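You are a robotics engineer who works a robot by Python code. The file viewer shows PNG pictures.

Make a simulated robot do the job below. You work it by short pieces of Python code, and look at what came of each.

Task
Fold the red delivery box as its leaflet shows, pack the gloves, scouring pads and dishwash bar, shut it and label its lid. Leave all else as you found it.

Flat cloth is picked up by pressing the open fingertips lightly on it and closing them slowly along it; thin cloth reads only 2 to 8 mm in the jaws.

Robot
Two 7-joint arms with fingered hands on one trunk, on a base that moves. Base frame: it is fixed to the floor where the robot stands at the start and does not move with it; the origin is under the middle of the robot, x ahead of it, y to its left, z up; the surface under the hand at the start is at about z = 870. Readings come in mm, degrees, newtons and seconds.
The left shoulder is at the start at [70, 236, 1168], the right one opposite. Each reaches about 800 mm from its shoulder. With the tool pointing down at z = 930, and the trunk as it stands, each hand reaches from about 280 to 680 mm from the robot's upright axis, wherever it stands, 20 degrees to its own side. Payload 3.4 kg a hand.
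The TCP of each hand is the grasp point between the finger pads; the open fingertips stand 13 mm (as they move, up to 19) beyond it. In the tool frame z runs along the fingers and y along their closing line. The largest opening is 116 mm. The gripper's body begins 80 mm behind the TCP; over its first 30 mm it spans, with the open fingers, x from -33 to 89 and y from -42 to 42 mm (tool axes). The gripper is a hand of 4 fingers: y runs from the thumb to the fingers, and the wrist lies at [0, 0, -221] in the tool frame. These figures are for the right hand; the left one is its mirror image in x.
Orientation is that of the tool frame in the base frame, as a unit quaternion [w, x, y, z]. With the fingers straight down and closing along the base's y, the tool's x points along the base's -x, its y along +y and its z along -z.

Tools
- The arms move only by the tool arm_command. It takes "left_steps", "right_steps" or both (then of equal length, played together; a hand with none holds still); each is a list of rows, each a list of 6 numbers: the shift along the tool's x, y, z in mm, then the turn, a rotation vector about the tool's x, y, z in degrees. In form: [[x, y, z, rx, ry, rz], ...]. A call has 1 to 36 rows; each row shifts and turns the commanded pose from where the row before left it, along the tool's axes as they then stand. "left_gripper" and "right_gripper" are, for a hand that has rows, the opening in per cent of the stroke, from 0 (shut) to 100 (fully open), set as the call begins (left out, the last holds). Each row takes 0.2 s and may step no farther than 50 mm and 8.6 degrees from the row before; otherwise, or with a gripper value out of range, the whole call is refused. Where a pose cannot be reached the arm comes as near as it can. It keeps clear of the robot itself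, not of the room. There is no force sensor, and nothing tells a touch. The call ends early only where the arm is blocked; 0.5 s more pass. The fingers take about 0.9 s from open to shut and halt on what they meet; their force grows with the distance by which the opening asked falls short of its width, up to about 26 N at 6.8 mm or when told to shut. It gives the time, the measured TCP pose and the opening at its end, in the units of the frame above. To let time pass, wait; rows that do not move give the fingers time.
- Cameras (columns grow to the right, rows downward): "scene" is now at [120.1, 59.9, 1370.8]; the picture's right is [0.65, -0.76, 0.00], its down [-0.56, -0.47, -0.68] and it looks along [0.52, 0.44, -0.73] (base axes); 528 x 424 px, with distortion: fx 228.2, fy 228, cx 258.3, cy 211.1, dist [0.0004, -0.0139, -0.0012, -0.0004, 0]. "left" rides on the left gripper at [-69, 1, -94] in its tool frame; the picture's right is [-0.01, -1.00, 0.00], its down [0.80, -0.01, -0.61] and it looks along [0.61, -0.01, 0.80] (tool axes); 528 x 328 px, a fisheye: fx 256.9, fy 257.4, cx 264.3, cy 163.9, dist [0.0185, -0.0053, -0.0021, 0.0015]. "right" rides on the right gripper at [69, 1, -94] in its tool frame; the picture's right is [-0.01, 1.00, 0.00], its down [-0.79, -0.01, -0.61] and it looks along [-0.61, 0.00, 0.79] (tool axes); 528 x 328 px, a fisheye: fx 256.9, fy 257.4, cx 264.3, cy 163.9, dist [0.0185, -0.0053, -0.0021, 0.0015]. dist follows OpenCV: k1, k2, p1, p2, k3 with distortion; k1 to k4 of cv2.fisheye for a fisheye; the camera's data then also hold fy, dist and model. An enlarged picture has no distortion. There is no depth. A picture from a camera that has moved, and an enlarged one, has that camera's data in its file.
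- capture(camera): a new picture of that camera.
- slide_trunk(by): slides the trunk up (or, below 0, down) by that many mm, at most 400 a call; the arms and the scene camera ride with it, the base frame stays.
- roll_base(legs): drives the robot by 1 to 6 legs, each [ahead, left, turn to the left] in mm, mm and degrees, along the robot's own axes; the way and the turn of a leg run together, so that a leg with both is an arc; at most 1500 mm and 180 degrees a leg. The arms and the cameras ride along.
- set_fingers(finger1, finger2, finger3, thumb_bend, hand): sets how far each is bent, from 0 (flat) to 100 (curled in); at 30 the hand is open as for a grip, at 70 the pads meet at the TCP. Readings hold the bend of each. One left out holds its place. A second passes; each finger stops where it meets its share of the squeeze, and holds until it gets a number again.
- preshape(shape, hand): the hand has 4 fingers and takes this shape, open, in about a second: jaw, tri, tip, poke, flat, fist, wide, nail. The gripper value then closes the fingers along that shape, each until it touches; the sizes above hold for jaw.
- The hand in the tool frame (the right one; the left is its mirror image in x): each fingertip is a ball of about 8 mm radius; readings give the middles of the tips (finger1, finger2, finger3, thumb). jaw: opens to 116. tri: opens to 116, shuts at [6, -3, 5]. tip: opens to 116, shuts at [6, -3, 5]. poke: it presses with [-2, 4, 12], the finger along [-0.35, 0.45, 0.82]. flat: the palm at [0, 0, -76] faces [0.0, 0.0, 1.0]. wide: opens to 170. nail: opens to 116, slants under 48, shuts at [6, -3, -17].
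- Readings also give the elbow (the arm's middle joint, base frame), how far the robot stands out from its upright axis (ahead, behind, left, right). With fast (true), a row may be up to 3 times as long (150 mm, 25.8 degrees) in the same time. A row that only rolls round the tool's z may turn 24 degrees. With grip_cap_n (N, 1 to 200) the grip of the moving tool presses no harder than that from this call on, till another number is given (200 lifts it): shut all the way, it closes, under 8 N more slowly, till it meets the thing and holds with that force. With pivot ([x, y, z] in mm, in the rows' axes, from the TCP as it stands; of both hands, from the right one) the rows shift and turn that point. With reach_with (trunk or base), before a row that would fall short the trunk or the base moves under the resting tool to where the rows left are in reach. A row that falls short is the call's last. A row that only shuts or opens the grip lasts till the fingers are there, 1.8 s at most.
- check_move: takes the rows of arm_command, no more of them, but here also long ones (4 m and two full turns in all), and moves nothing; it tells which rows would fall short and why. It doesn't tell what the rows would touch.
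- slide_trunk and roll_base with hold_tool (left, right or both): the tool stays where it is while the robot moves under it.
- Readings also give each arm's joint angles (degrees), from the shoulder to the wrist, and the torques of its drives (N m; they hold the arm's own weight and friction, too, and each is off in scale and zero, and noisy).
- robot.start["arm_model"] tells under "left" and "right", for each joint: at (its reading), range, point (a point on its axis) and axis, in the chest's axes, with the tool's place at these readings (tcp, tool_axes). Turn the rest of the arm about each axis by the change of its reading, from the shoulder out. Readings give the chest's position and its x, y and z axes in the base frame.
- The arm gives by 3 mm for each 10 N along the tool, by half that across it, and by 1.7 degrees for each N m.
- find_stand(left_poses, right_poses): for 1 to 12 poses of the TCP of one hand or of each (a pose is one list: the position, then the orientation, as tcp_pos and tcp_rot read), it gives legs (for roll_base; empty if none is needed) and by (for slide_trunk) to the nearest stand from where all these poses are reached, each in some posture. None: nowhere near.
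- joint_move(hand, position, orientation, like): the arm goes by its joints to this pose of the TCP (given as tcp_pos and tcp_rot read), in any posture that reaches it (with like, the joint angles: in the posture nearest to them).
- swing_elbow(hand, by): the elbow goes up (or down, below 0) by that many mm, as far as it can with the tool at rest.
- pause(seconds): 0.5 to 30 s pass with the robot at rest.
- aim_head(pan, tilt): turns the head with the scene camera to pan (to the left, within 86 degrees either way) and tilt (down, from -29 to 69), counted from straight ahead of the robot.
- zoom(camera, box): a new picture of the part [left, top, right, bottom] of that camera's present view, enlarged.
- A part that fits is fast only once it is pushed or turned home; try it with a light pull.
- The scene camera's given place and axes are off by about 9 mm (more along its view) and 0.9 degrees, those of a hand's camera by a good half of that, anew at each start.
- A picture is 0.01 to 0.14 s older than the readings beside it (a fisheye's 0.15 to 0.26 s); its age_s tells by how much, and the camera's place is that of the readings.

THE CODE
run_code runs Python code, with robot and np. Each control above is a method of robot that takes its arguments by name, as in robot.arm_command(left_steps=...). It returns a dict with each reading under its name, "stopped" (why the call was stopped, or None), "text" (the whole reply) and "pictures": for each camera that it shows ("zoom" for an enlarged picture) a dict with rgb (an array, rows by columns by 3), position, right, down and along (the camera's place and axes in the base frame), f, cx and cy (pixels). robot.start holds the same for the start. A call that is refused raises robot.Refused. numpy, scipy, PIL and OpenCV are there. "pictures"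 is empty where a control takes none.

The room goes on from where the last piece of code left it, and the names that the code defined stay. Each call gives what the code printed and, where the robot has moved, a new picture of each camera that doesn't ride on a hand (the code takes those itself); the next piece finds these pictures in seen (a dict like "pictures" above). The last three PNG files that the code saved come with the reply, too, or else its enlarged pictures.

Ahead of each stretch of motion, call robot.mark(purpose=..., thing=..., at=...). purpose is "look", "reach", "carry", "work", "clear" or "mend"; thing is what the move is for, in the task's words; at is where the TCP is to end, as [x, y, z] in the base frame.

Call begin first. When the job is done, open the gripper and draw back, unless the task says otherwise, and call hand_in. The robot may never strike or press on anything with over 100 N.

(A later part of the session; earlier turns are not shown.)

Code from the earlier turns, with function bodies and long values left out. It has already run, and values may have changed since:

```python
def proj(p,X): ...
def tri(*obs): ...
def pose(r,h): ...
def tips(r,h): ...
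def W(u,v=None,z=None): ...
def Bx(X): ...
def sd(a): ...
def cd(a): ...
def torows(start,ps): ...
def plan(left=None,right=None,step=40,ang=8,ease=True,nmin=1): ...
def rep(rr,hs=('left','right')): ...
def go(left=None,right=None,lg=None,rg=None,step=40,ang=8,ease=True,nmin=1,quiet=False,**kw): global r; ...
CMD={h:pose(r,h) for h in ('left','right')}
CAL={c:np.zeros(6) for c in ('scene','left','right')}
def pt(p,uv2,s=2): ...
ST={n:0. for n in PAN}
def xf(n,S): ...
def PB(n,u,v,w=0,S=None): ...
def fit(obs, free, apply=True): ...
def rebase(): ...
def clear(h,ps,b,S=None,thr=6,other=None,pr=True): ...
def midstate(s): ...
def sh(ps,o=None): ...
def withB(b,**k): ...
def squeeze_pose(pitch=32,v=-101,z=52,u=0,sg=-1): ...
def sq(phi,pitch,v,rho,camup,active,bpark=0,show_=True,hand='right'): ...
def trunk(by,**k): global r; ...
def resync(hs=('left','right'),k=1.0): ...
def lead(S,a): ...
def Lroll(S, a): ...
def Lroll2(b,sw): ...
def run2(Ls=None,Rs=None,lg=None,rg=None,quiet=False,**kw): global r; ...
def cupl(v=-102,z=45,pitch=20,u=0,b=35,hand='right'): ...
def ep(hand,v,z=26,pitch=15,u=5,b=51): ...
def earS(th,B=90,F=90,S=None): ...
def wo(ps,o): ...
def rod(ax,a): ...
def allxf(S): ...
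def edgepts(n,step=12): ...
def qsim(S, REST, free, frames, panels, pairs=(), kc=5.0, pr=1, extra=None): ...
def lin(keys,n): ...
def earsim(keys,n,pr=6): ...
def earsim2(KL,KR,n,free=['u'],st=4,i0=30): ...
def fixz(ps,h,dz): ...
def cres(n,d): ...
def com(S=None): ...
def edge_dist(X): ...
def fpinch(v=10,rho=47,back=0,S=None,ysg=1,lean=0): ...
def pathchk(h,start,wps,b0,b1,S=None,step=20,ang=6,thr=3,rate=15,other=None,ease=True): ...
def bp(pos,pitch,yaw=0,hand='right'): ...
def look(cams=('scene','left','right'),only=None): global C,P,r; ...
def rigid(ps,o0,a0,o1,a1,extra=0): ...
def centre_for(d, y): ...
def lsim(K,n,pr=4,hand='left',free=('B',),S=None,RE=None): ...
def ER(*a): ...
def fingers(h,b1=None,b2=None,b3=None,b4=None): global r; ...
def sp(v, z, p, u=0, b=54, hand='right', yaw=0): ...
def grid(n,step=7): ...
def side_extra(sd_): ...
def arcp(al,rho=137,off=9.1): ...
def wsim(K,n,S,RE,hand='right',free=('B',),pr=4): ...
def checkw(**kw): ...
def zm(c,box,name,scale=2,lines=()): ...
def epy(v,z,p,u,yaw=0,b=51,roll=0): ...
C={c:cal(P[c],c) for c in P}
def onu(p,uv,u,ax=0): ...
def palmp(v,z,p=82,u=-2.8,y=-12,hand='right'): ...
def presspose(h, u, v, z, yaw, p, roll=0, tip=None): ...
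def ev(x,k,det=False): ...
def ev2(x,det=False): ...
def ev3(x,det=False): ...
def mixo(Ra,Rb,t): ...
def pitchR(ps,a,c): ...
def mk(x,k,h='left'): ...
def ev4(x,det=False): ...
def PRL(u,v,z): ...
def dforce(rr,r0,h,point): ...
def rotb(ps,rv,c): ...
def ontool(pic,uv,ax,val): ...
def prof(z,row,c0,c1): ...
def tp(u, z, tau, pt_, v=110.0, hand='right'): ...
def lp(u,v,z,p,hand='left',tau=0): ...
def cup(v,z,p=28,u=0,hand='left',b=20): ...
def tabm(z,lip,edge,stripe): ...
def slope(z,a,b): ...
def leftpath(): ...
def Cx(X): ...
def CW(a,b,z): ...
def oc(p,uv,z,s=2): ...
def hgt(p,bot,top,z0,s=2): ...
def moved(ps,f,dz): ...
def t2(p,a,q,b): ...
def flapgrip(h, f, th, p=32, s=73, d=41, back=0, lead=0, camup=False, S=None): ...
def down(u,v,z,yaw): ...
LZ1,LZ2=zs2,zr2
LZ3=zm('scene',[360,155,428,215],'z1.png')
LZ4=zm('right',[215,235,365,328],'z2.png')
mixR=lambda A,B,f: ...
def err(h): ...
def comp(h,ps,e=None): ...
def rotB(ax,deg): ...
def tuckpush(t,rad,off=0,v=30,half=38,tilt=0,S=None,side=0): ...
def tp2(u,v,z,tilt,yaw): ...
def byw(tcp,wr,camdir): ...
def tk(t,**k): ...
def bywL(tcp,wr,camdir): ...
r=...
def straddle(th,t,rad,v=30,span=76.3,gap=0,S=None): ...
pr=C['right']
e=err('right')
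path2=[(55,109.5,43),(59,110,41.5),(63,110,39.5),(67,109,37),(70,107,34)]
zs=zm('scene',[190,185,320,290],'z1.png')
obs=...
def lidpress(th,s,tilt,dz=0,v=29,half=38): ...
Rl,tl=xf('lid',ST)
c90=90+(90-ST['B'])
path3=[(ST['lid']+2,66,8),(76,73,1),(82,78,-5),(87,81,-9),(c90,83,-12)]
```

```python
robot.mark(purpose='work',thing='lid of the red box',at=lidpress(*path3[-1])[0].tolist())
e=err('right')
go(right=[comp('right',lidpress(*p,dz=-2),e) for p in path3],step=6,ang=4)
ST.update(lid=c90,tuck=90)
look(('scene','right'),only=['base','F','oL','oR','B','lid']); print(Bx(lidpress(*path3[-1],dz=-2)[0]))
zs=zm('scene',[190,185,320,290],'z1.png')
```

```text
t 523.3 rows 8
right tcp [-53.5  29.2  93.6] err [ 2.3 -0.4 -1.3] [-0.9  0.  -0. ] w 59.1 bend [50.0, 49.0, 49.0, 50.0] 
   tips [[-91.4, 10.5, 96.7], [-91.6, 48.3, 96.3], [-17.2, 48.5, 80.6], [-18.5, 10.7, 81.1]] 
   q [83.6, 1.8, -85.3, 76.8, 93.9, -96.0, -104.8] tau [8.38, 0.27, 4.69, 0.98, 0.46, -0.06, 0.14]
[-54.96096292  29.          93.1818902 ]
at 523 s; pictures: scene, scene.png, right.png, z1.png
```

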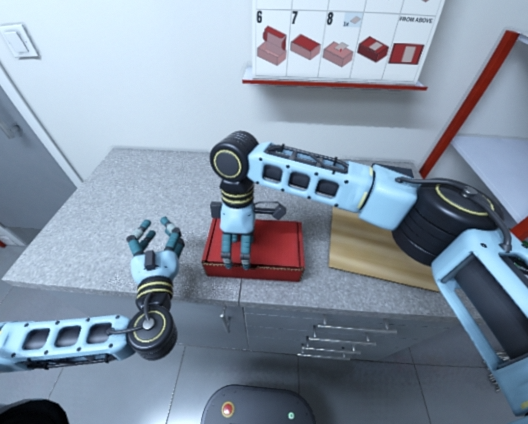

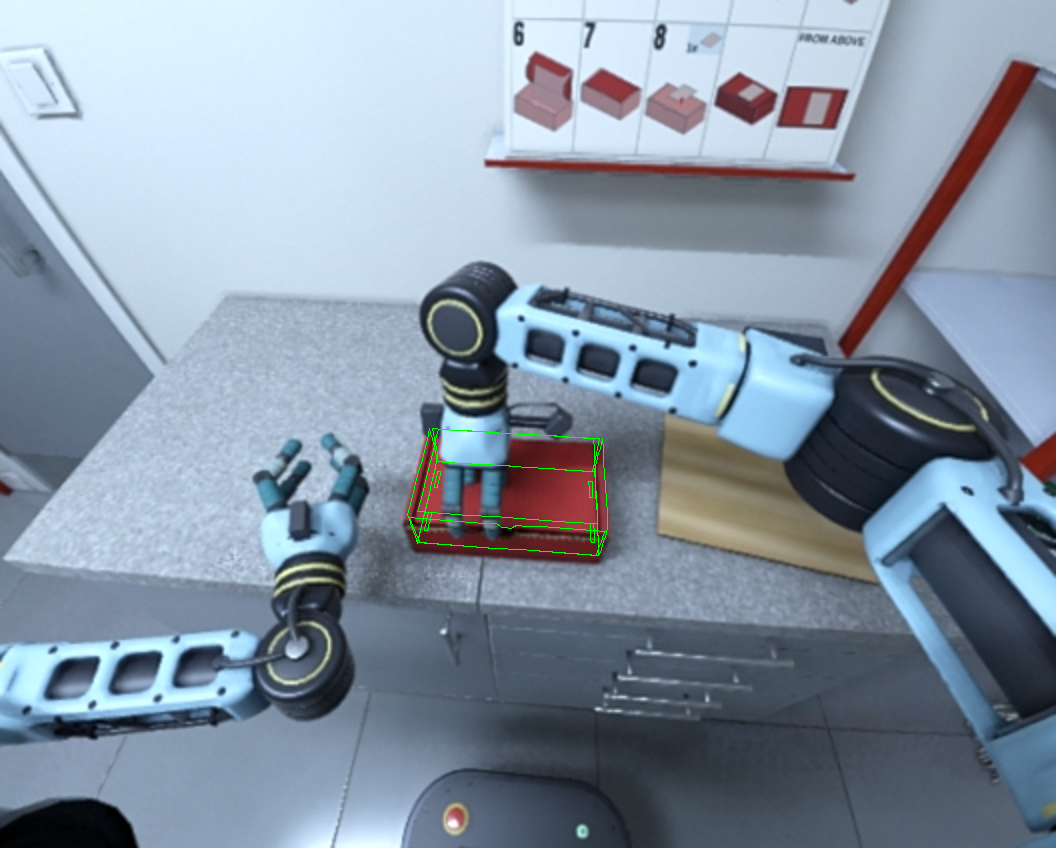

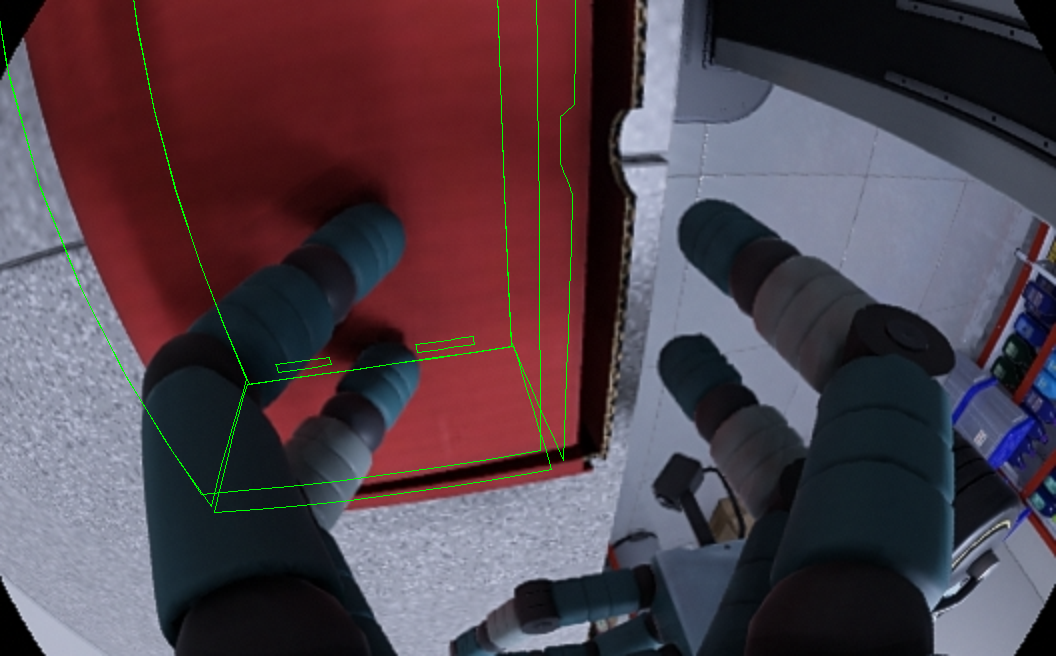

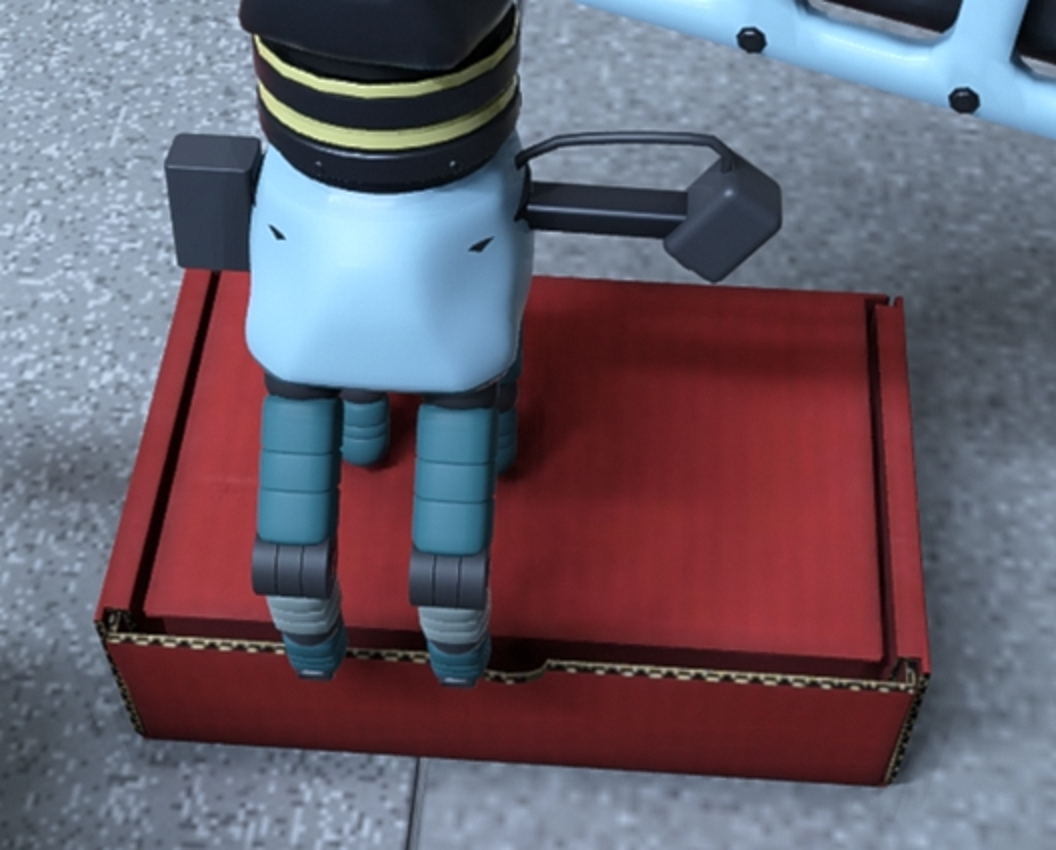

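```python
obs=[(zs,(145,612),2,'lid',259,102),(zs,(881,658),2,'lid',259,-102),(zs,(887,785),2,'base',-64,-114),(zs,(145,737),2,'base',-64,114),(zs,(915,687),2,'F',-135,-110),(zs,(107,638),2,'F',-135,110),(zs,(868,295),2,'lid',135,-102),
     (C['right'],(579,444),2,'lid',259,102),(C['right'],(606,455),2,'F',-135,110)]
fit(obs,['u','v','yaw','lid','B','F']); rebase()
def tn(*o):
    X,res=tri(*[(p,pt(None,q)) for p,q in o]); return Bx(X).round(1),np.round(res,1)
LB={'FL':tn((LZ3,(385,526)),(LZ4,(846,573)),(LZ2,(303,463))),'BL':tn((LZ3,(346,215)),(LZ4,(734,881)),(LZ2,(749,877))),'FR':tn((LZ1,(797,603)),(LZ4,(197,571))),'BR':tn((LZ3,(718,272)),(LZ1,(720,277)),(LZ4,(243,879)))}
for k,v in LB.items(): print(k,v)
print('bar L front top',tn((LZ3,(311,432)),(LZ4,(905,661)),(LZ2,(553,568))),'bar R',tn((LZ1,(838,522)),(LZ4,(118,659))))
print('disp bottom FL',tn((LZ3,(140,645)),(LZ4,(822,213)),(LZ2,(728,58))),'top FL',tn((LZ3,(262,405)),(LZ4,(948,690)),(LZ2,(675,590))))
print('hand-cam only FL',tn((LZ4,(846,573)),(LZ2,(303,463))),'BL',tn((LZ4,(734,881)),(LZ2,(749,877))))
```

```text
{'u': -12.4, 'v': -0.1, 'yaw': 0.5, 'lid': 90.6, 'B': 89.2, 'F': 85.1} res [0.2 0.8 1.  1.1 0.7 0.9 2.6 0.6 2.5]
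box [415.5 146.1] 8.2 counter edge u at v=-230,0,230: [-122.4, -119.2, -116.0]
FL (array([ 181.7, -352.4,   81.7]), array([2. , 0.9, 1.3]))
BL (array([ 277.9, -370.9,   83.7]), array([1.9, 0.9, 1.8]))
FR (array([ 162.8, -425.6,   84. ]), array([0.8, 0.8]))
BR (array([ 260.5, -445. ,   84.8]), array([0.7, 0.3, 0.9]))
bar L front top (array([ 208.6, -345.2,   81.6]), array([1.7, 0.6, 1.4])) bar R (array([ 187.7, -443.3,   82.6]), array([0.5, 0.5]))
disp bottom FL (array([ 217.8, -338.5,    9. ]), array([2.4, 0.7, 1.8])) top FL (array([ 219.2, -339. ,   80.6]), array([2.8, 1.5, 1.9]))
hand-cam only FL (array([ 183.2, -352.3,   82. ]), array([0.1, 0.1])) BL (array([ 281.5, -371.4,   83.3]), array([0.1, 0.1]))
at 523 s; pictures: none, as the robot has not moved
```

```python
Q=np.array([onu(LZ3,q,83,2) for q in [(385,526),(346,215),(718,272)]]); print(Q.round(1), np.degrees(np.arctan2(*(Q[1]-Q[0])[1::-1])), np.degrees(np.arctan2(*(Q[0]-Q[0]+Q[1]-Q[2])[1::-1]))-90)
LY=-11.0; LF=np.array([172.8,-389.0,83.0])   # middle of the label's front edge
ld=np.array([cd(LY),sd(LY),0])
def lab(along,dz=0,pitch=0,yaw=LY,base=None):
    R=rotB([0,0,1],yaw)@rotB([0,-1,0],90-pitch)@down(0,0,0,90)[1]
    return (W((LF if base is None else base)+ld*along+[0,0,dz])-R@np.array([0,0,5]),R)
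p0=Bx(CMD['right'][0]); pre=lab(-40,2)
def tp3(u,v,z,tilt,yaw): return (W(u,v,z),rotB([0,0,1],yaw)@rotB([0,-1,0],tilt)@down(0,0,0,90)[1])
Rw=[(W(p0+[0,-3,22]),CMD['right'][1]),tp3(-15,-50,140,0,0),tp3(40,-190,145,32,-4),tp3(95,-320,118,70,-9),pre]
print(robot.check_move(right_steps=torows(CMD['right'],Rw+[lab(11)]))['text'][:300])
pathchk('right',CMD['right'],Rw,[49]*4,[56]*4,thr=10)
robot.mark(purpose='reach',thing='label on the dispenser',at=lab(11)[0].tolist())
PP=plan(right=Rw,step=40)['right']; print(len(PP),[Bx(q[0]).round(0).tolist() for q in PP[:10]])
```

```text
[[ 177.5 -350.9   83. ]
 [ 276.1 -371.4   83. ]
 [ 262.  -445.8   83. ]] -11.738106056127831 -10.765878315706374
every row is in reach
right fingertips at the last pose, as now bent (base frame): [[654.0, -234.0, 918.0], [655.0, -196.0, 917.0], [656.0, -195.0, 993.0], [654.0, -233.0, 993.0]]
right 29 rows {'tip3/lid': (2.5, 0.5), 'fin3/lid': (8.0, 0.5), 'tip4/lid': (2.0, 0.5), 'fin4/lid': (7.5, 0.5)}
17 [[-43.0, 29.0, 102.0], [-41.0, 22.0, 118.0], [-30.0, -9.0, 128.0], [-17.0, -45.0, 139.0], [-3.0, -80.0, 141.0], [10.0, -114.0, 142.0], [24.0, -149.0, 144.0], [37.0, -183.0, 145.0], [49.0, -211.0, 141.0], [60.0, -238.0, 135.0]]
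at 523 s; pictures: scene
```

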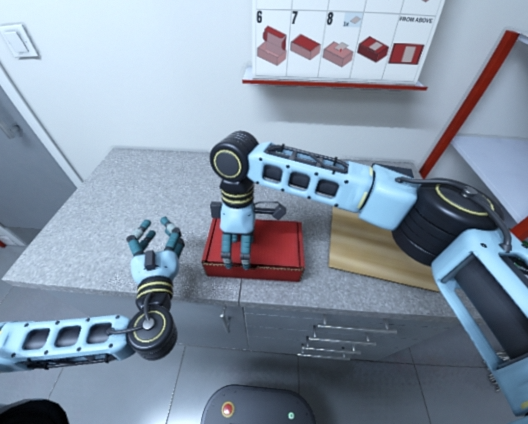

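```python
run2(Rs=PP[:7],rg=24)
look(('scene','right','left'),only=())
zs=zm('scene',[190,190,320,295],'z1.png')
```

```text
t 525.2 rows 7
right tcp [  24.7 -148.8  141.6] err [ 1.  -0.2 -1.9] [-0.8  0.8  0.1] w 41.1 bend [56.0, 56.0, 56.0, 56.0] 
   tips [[-0.3, -167.1, 126.6], [1.1, -128.6, 125.7], [53.6, -130.8, 147.2], [51.5, -170.1, 149.3]] 
   q [91.5, 40.3, -87.9, 117.5, 70.7, -88.9, -101.4] tau [11.58, 1.5, 7.56, -0.26, -0.5, 0.05, 0.09]
at 525 s; pictures: scene, right.png, left.png, z1.png
```

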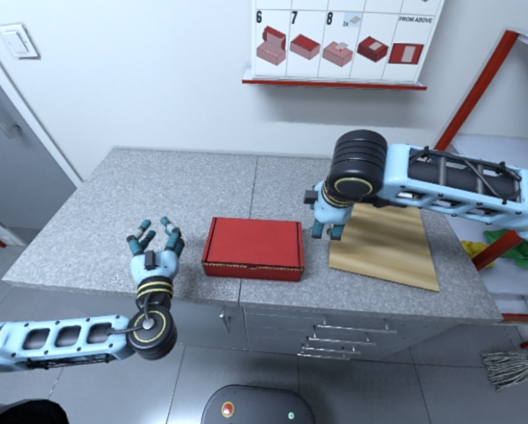

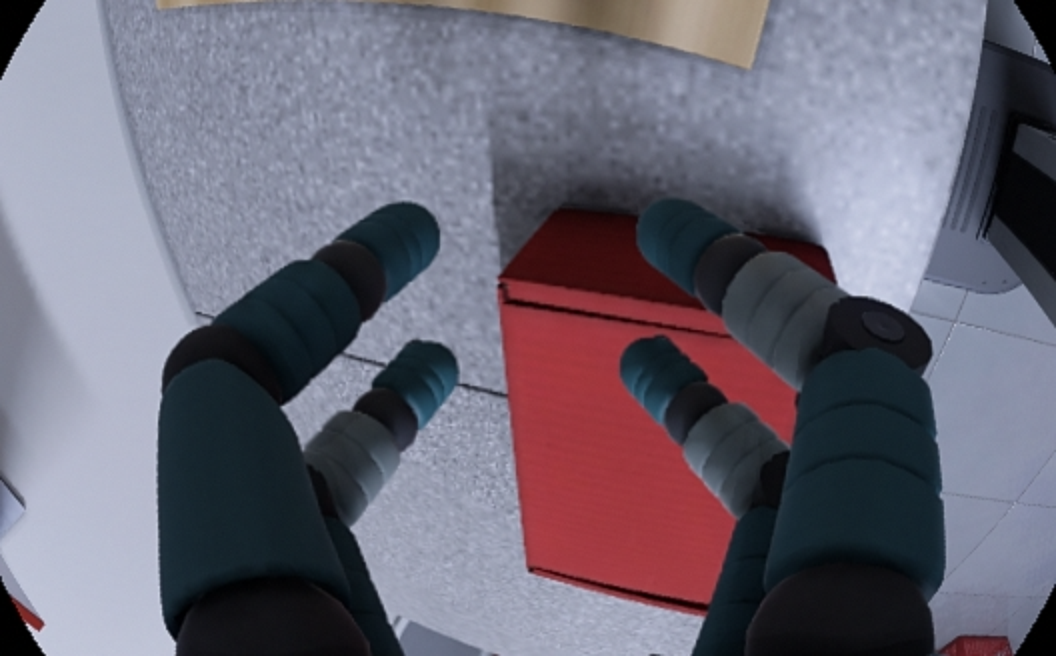

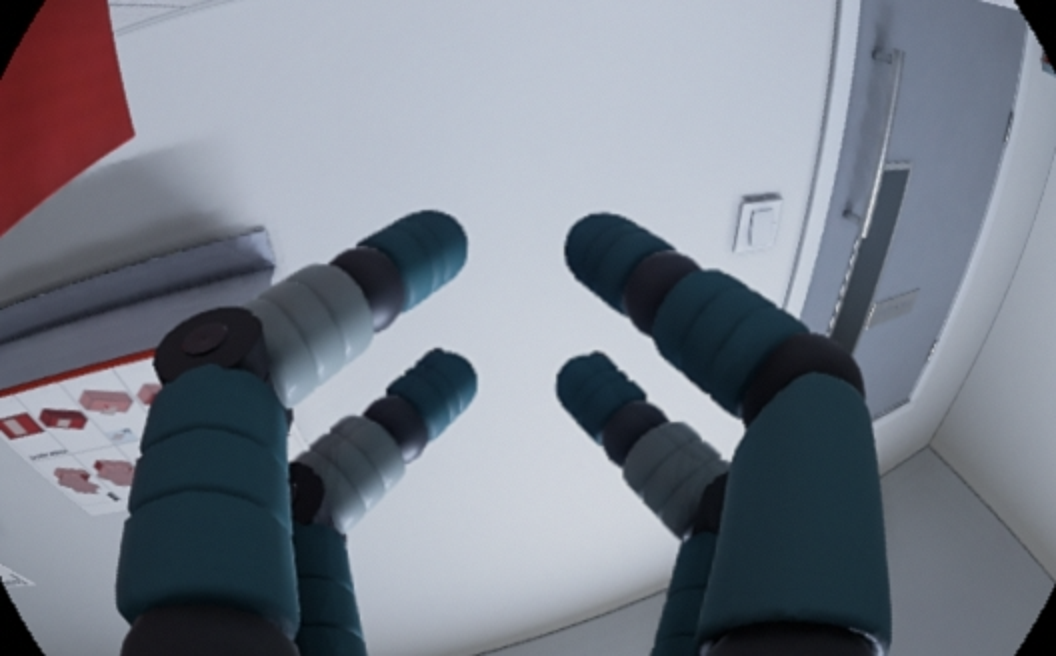

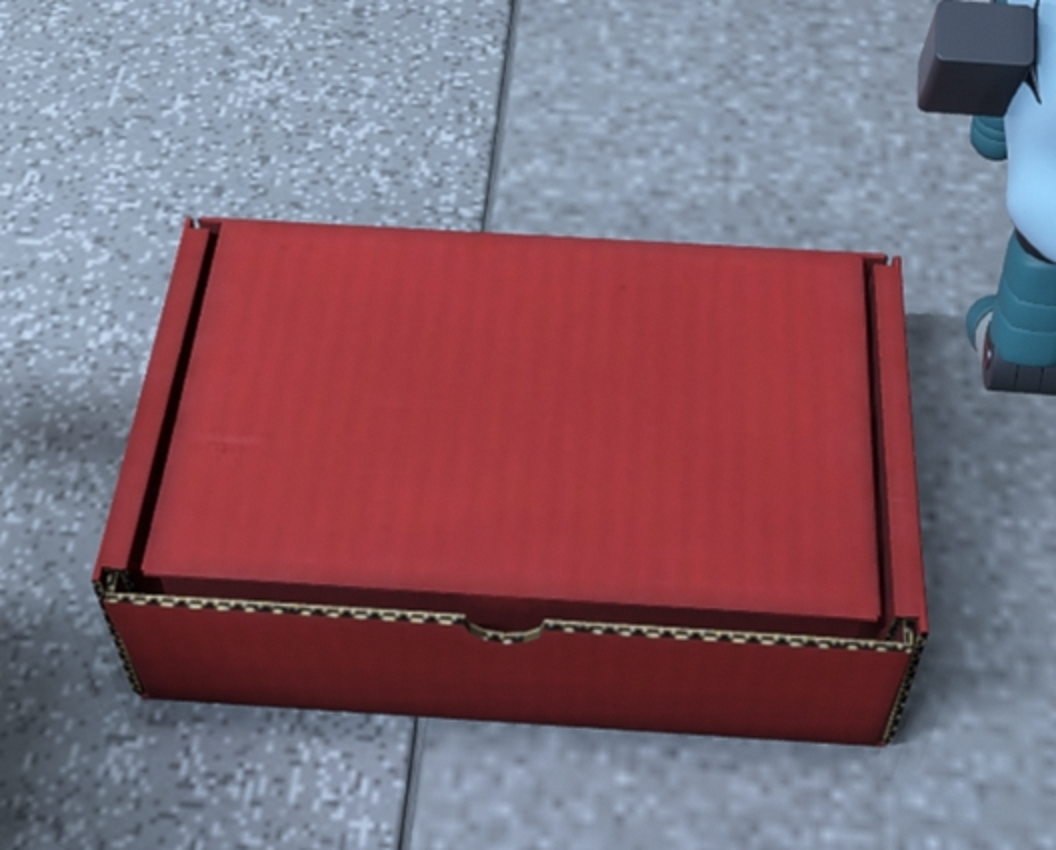

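```python
ZB=zs
obs=[(zs,(141,572),2,'lid',259,102),(zs,(879,619),2,'lid',259,-102),(zs,(883,745),2,'base',-64,-114),(zs,(143,697),2,'base',-64,114),(zs,(911,647),2,'F',-135,-110),(zs,(105,596),2,'F',-135,110),(zs,(863,256),2,'lid',135,-102),(zs,(219,221),2,'lid',135,102),
     (C['right'],(533,567),2,'lid',135,102),(C['right'],(505,303),2,'lid',135,-102)]
fit(obs,['u','v','yaw','lid','B','F']); 
zf=zm('scene',[383,35,433,75],'z1.png')
zf2=zm('scene',[315,25,395,75],'z2.png')
```

```text
{'u': 0.0, 'v': 0.3, 'yaw': -0.1, 'lid': 92.0, 'B': 88.8, 'F': 85.8} res [0.6 0.4 1.4 1.3 0.1 0.5 1.4 2.  2.4 2.4]
at 525 s; pictures: z1.png, z2.png
```

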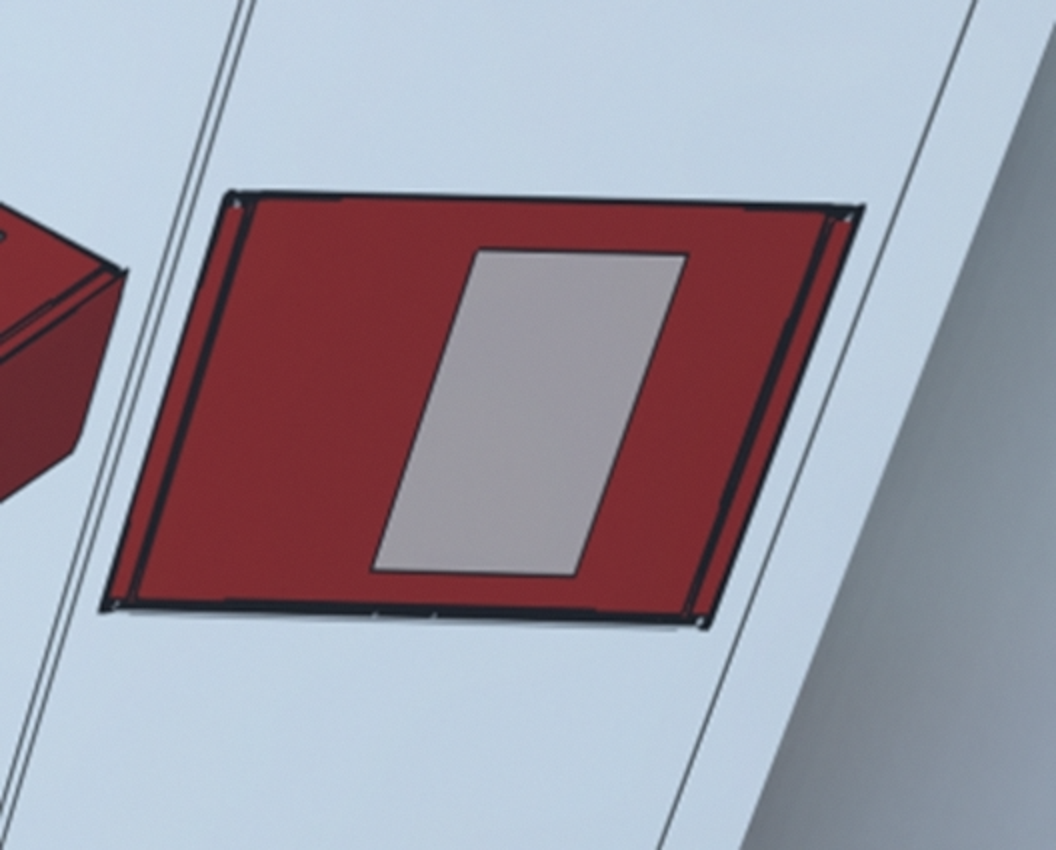

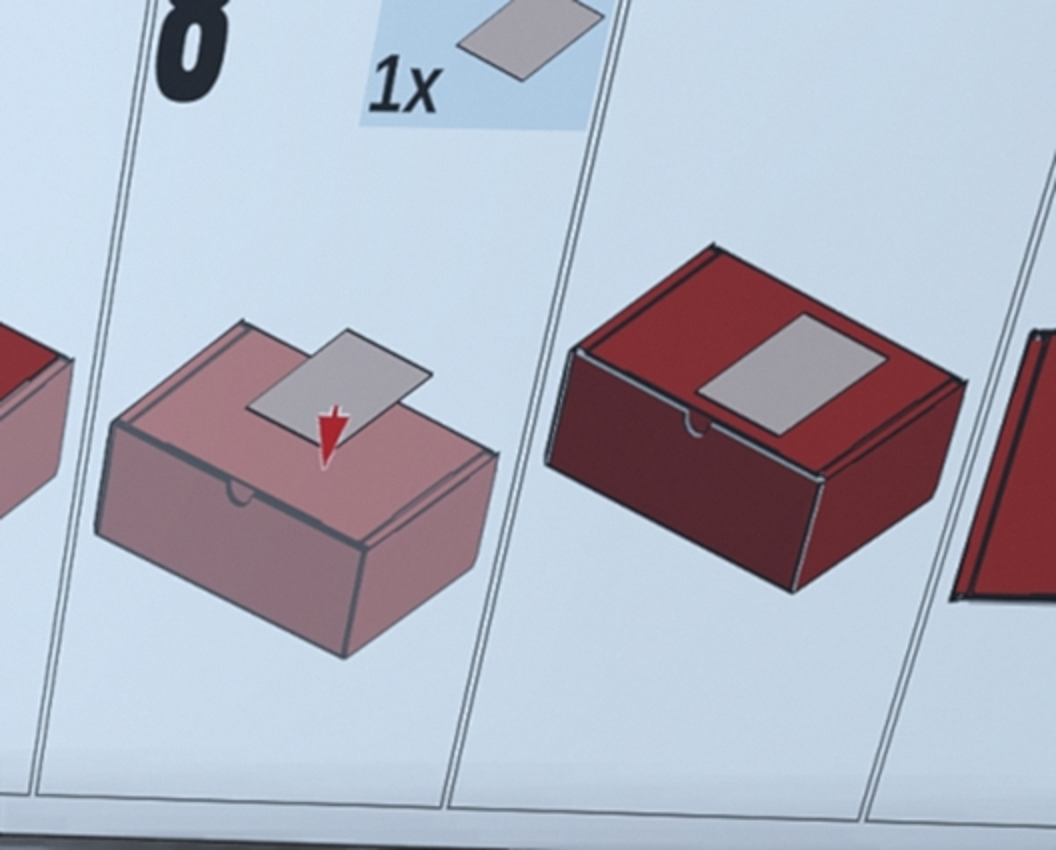

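```python
import cv2
src=np.float32([(228,190),(865,206),(708,630),(100,611)]); dst=np.float32([(64.3,114.5),(64.3,-114.5),(-64.3,-114.5),(-64.3,114.5)])
Hm=cv2.getPerspectiveTransform(src,dst); Lq=cv2.perspectiveTransform(np.float32([[(477,250),(689,254),(576,577),(371,571)]]),Hm)[0]
print(Lq.round(1),Lq.mean(0).round(1))
rebase0=(ST['u'],ST['v'],ST['yaw'])
run2(Rs=PP[7:])
look(('scene','right'),only=())
print('elbow',Bx(r['right_elbow']).round(0))
zr=zm('right',[150,20,380,200],'z1.png')
```

```text
[[ 48.7  18.1]
 [ 49.1 -58.2]
 [-49.  -58.7]
 [-49.1  17.9]] [ -0.1 -20.2]
t 528.2 rows 10
right tcp [ 129.5 -382.    87.3] err [ 0.9 -1.6  2.3] [-1.   0.6  0.4] w 41.0 bend [56.0, 56.0, 56.0, 56.0] 
   tips [[131.4, -402.1, 58.8], [138.0, -364.5, 58.4], [138.1, -363.6, 115.1], [130.6, -401.0, 116.8]] 
   q [66.2, 66.5, -107.8, 108.2, -41.9, -65.7, -54.0] tau [8.78, 3.11, 7.14, 1.3, -0.66, -0.49, 0.07]
elbow [-267. -514.  265.]
at 528 s; pictures: scene, scene.png, right.png, z1.png
```

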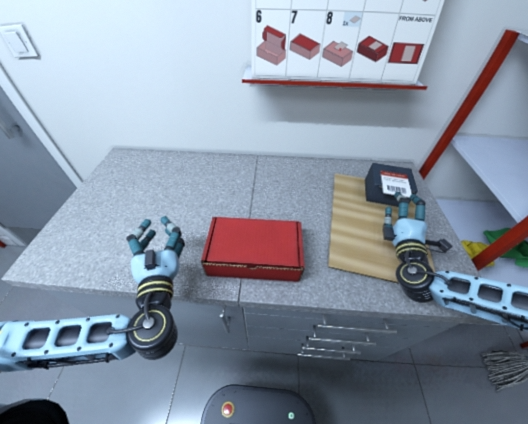

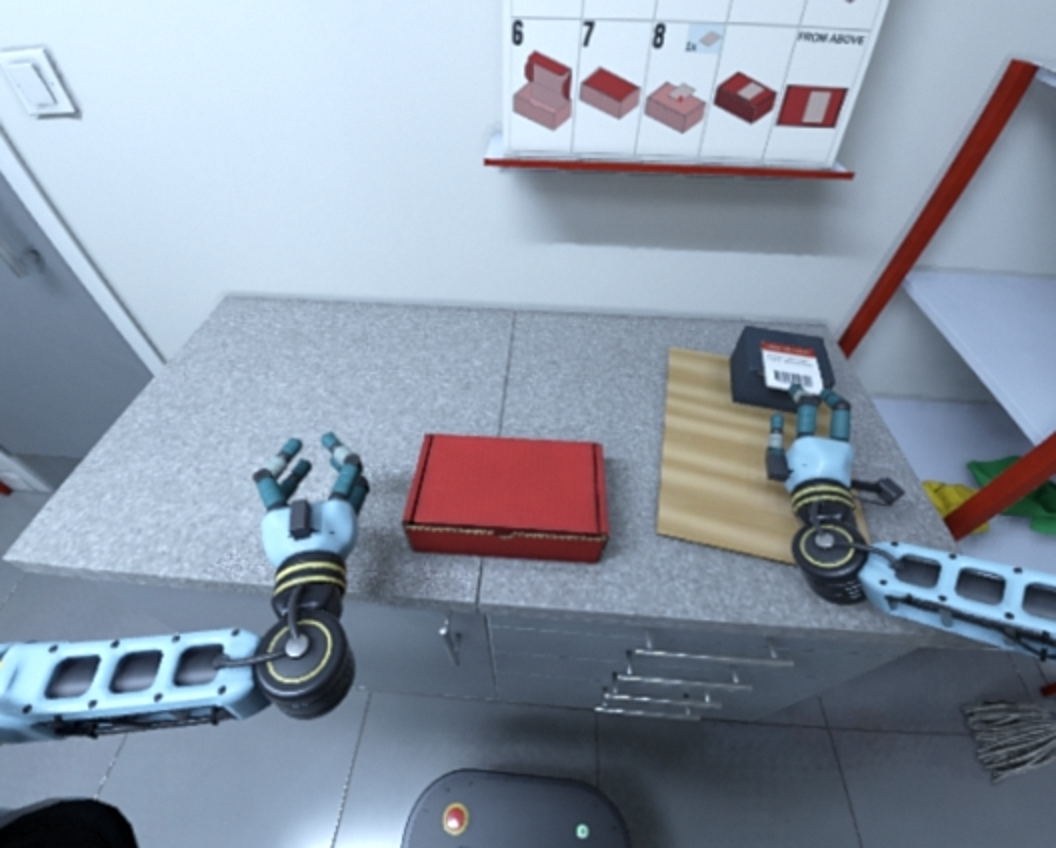

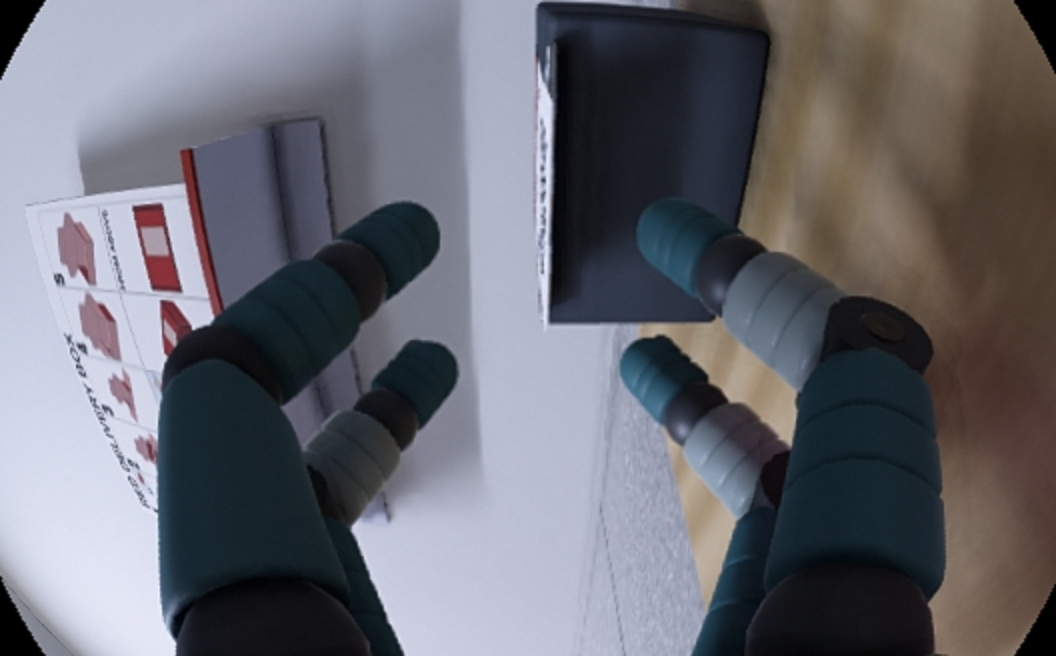

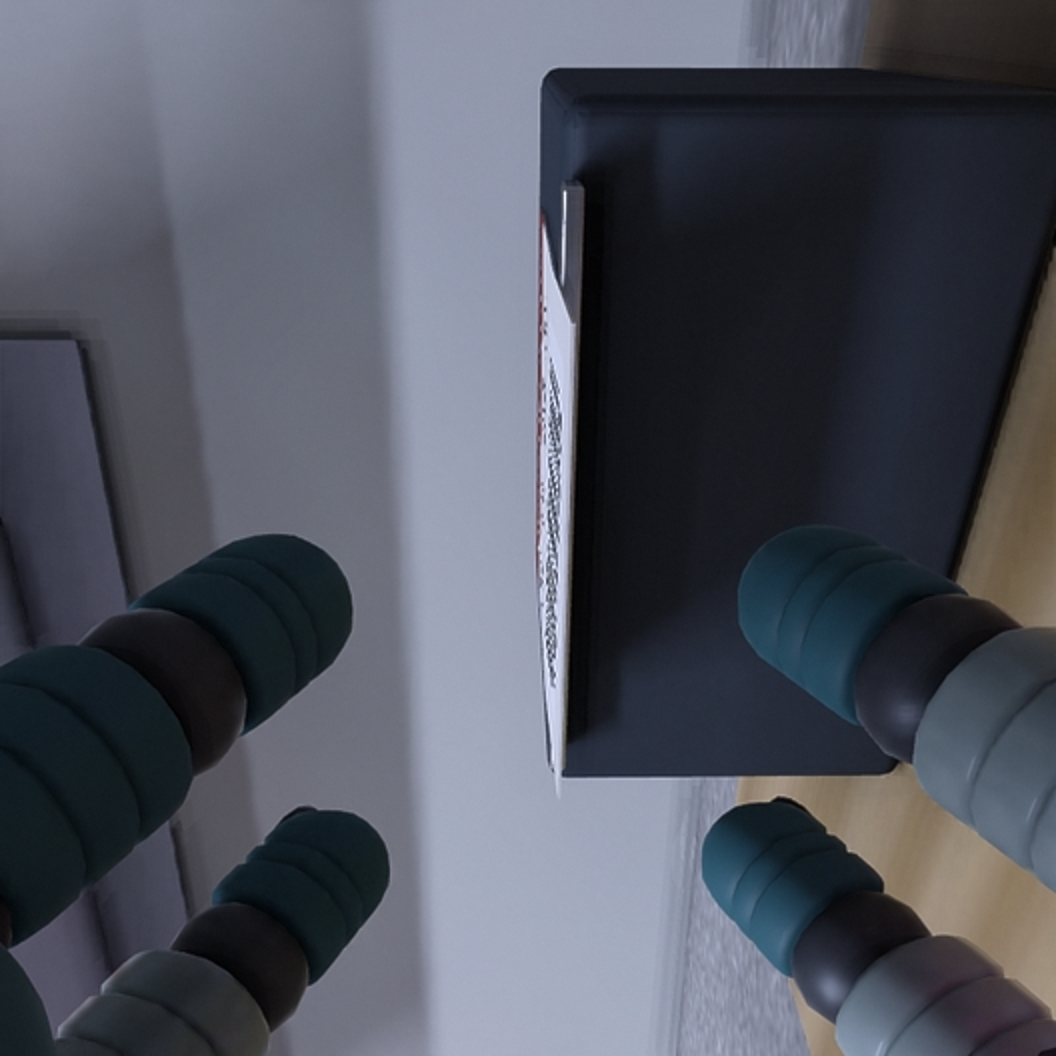

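```python
print('FR',onu(zr,(575,322),163.4).round(1),'FL',onu(zr,(559,798),178).round(1),'BR',onu(zr,(542,212),262).round(1),'kink',onu(zr,(557,278),188).round(1))
print('FR tri',tn((LZ1,(797,603)),(LZ4,(197,571)),(zr,(575,322))),'FL tri',tn((LZ3,(385,526)),(LZ4,(846,573)),(LZ2,(303,463)),(zr,(559,798))))
print('bar R',tn((LZ1,(838,522)),(LZ4,(118,659)),(zr,(565,186))))
zr2=zm('right',[255,15,295,75],'z2.png')
print(Bx(zr['position']))
```

```text
FR [ 163.4 -426.6   81.1] FL [ 178.  -352.5   81.1] BR [ 262.  -445.8   82.2] kink [ 188.  -432.    82.3]
FR tri (array([ 165.3, -426.9,   81.8]), array([0.7, 1.5, 0.9])) FL tri (array([ 181.2, -351.9,   81.7]), array([1.8, 1.3, 1.5, 1.2]))
bar R (array([ 188.8, -443.8,   81.7]), array([0.3, 0.8, 0.5]))
[  27.85244031 -428.59283278   89.67753282]
at 528 s; pictures: z2.png
```

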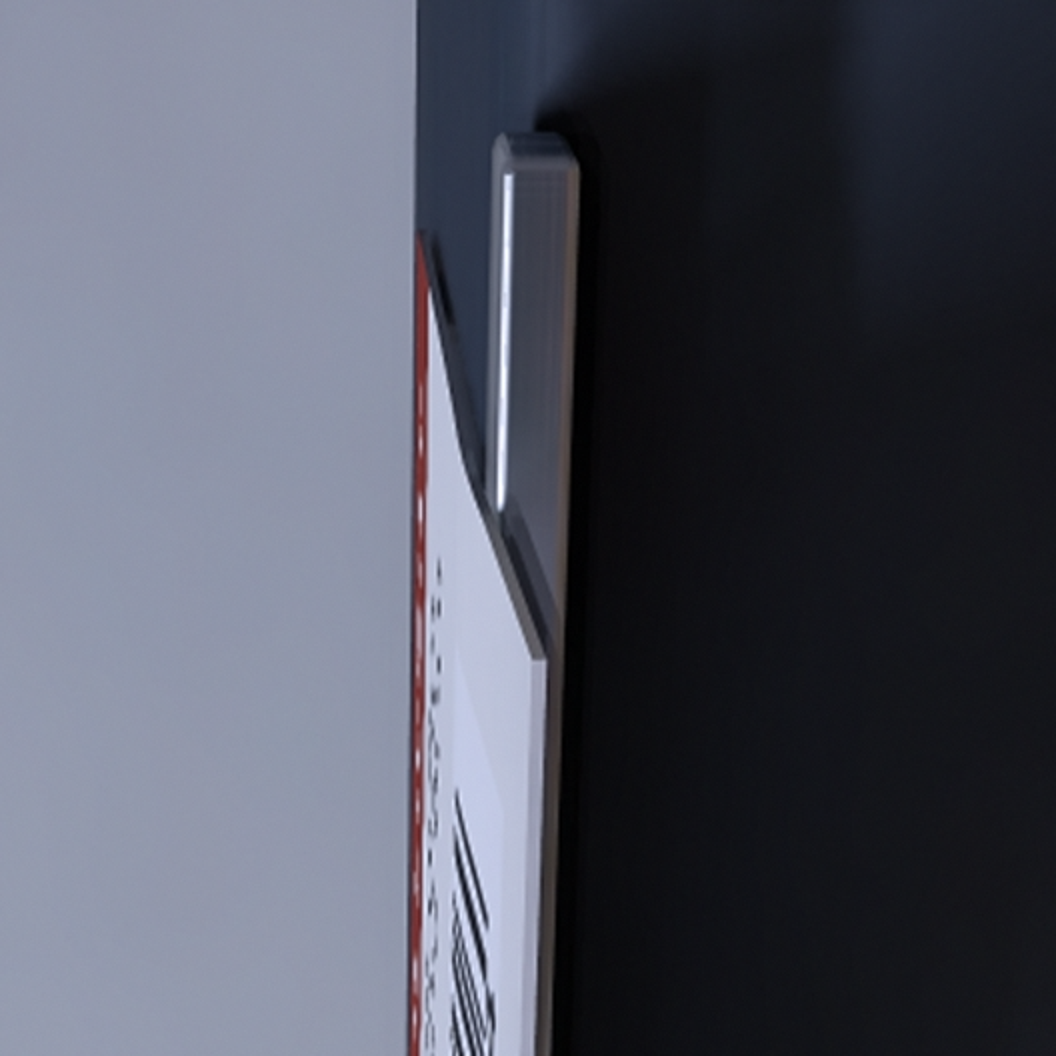

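```python
p,R=pose(r,'right')
for q in ([19,0,5],[-19,0,5],[19,28.5,5],[19,-28.5,5],[-19,28.5,5],[-19,-28.5,5]): print(q,(np.array(proj(zr,p+R@np.array(q,float)))*2).round(0))
print(zr['f'],zr['rgb'].shape,CAL['right'])
# label corners in the tool frame
for X in ([164.5,-426.7,81.3],[179.5,-352.2,81.3]): print(((W(X)-p)@R).round(1))
```

```text
[19, 0, 5] [527. 586.]
[-19, 0, 5] [530. 857.]
[19, 28.5, 5] [794. 581.]
[19, -28.5, 5] [259. 591.]
[-19, 28.5, 5] [751. 853.]
[-19, -28.5, 5] [311. 861.]
490.8 (528, 528, 3) [-1.63178012  2.13187007  4.44751006  0.68827962  0.28601697  0.53596513]
[37.4  6.4 42.6]
[-38.6   5.   43.7]
at 528 s; pictures: none, as the robot has not moved
```

```python
tg=(CMD['right'][0]+R@np.array([0,3.0,49.5]),rotB([1,0,0],1.0)@CMD['right'][1])
go(right=[tg],step=14,rg=12)
look(('right',),only=())
zr=zm('right',[200,60,340,220],'z1.png')
```

```text
t 529.7 rows 5
right tcp [ 179.7 -390.2   83.6] err [ 2.4 -0.6  1.9] [-1.1  0.4 -0. ] w 19.9 bend [63.0, 63.0, 63.0, 63.0] 
   tips [[179.7, -409.7, 66.0], [186.1, -372.1, 65.4], [187.7, -372.1, 101.8], [180.2, -410.1, 101.7]] 
   q [66.8, 60.3, -105.0, 96.8, -39.7, -59.9, -51.5] tau [10.63, 3.07, 7.58, 0.2, -0.62, -0.37, 0.08]
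at 530 s; pictures: scene, right.png, z1.png
```

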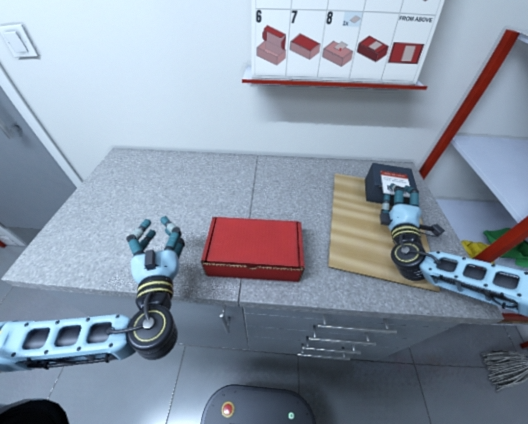

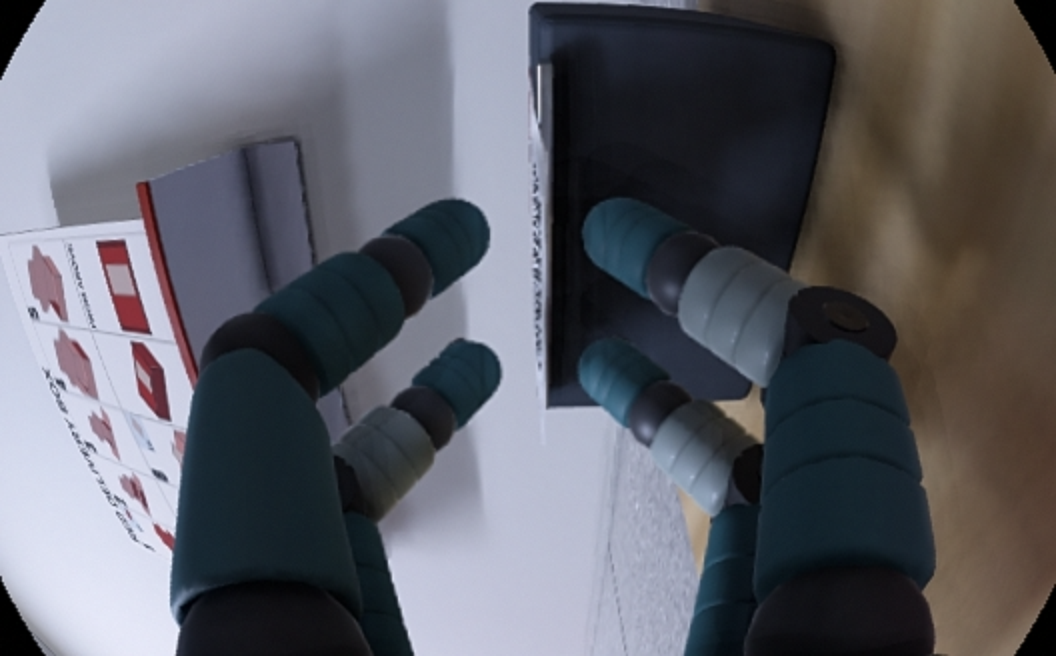

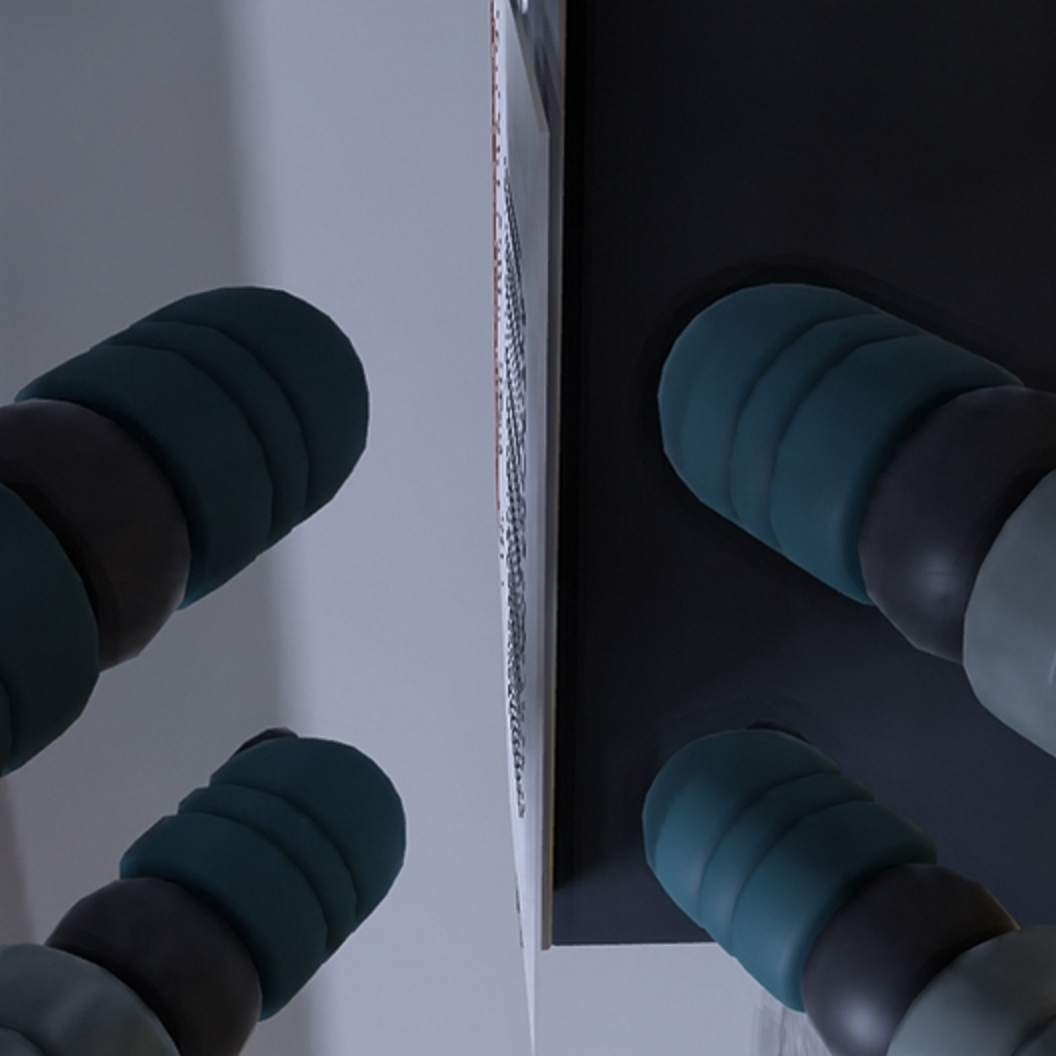

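```python
go(right=[wo(CMD['right'],[0,0,-0.7])],rg=0,grip_cap_n=200,nmin=5)
rA=r
look(('right',),only=())
zs=zm('scene',[360,160,436,225],'z1.png')
```

```text
t 531.4 rows 5
right tcp [ 179.1 -390.2   82.8] err [ 1.9 -0.7  1.8] [-1.1  0.4 -0. ] w 0.2 bend [71.0, 71.0, 72.0, 71.0] 
   tips [[180.0, -409.7, 78.0], [186.7, -372.5, 77.5], [186.4, -372.3, 87.5], [179.5, -410.0, 87.5]] 
   q [66.8, 60.0, -105.0, 96.5, -39.6, -59.9, -51.6] tau [8.6, 2.46, 5.99, 1.38, -0.5, 0.21, 0.13]
at 531 s; pictures: scene, right.png, z1.png
```

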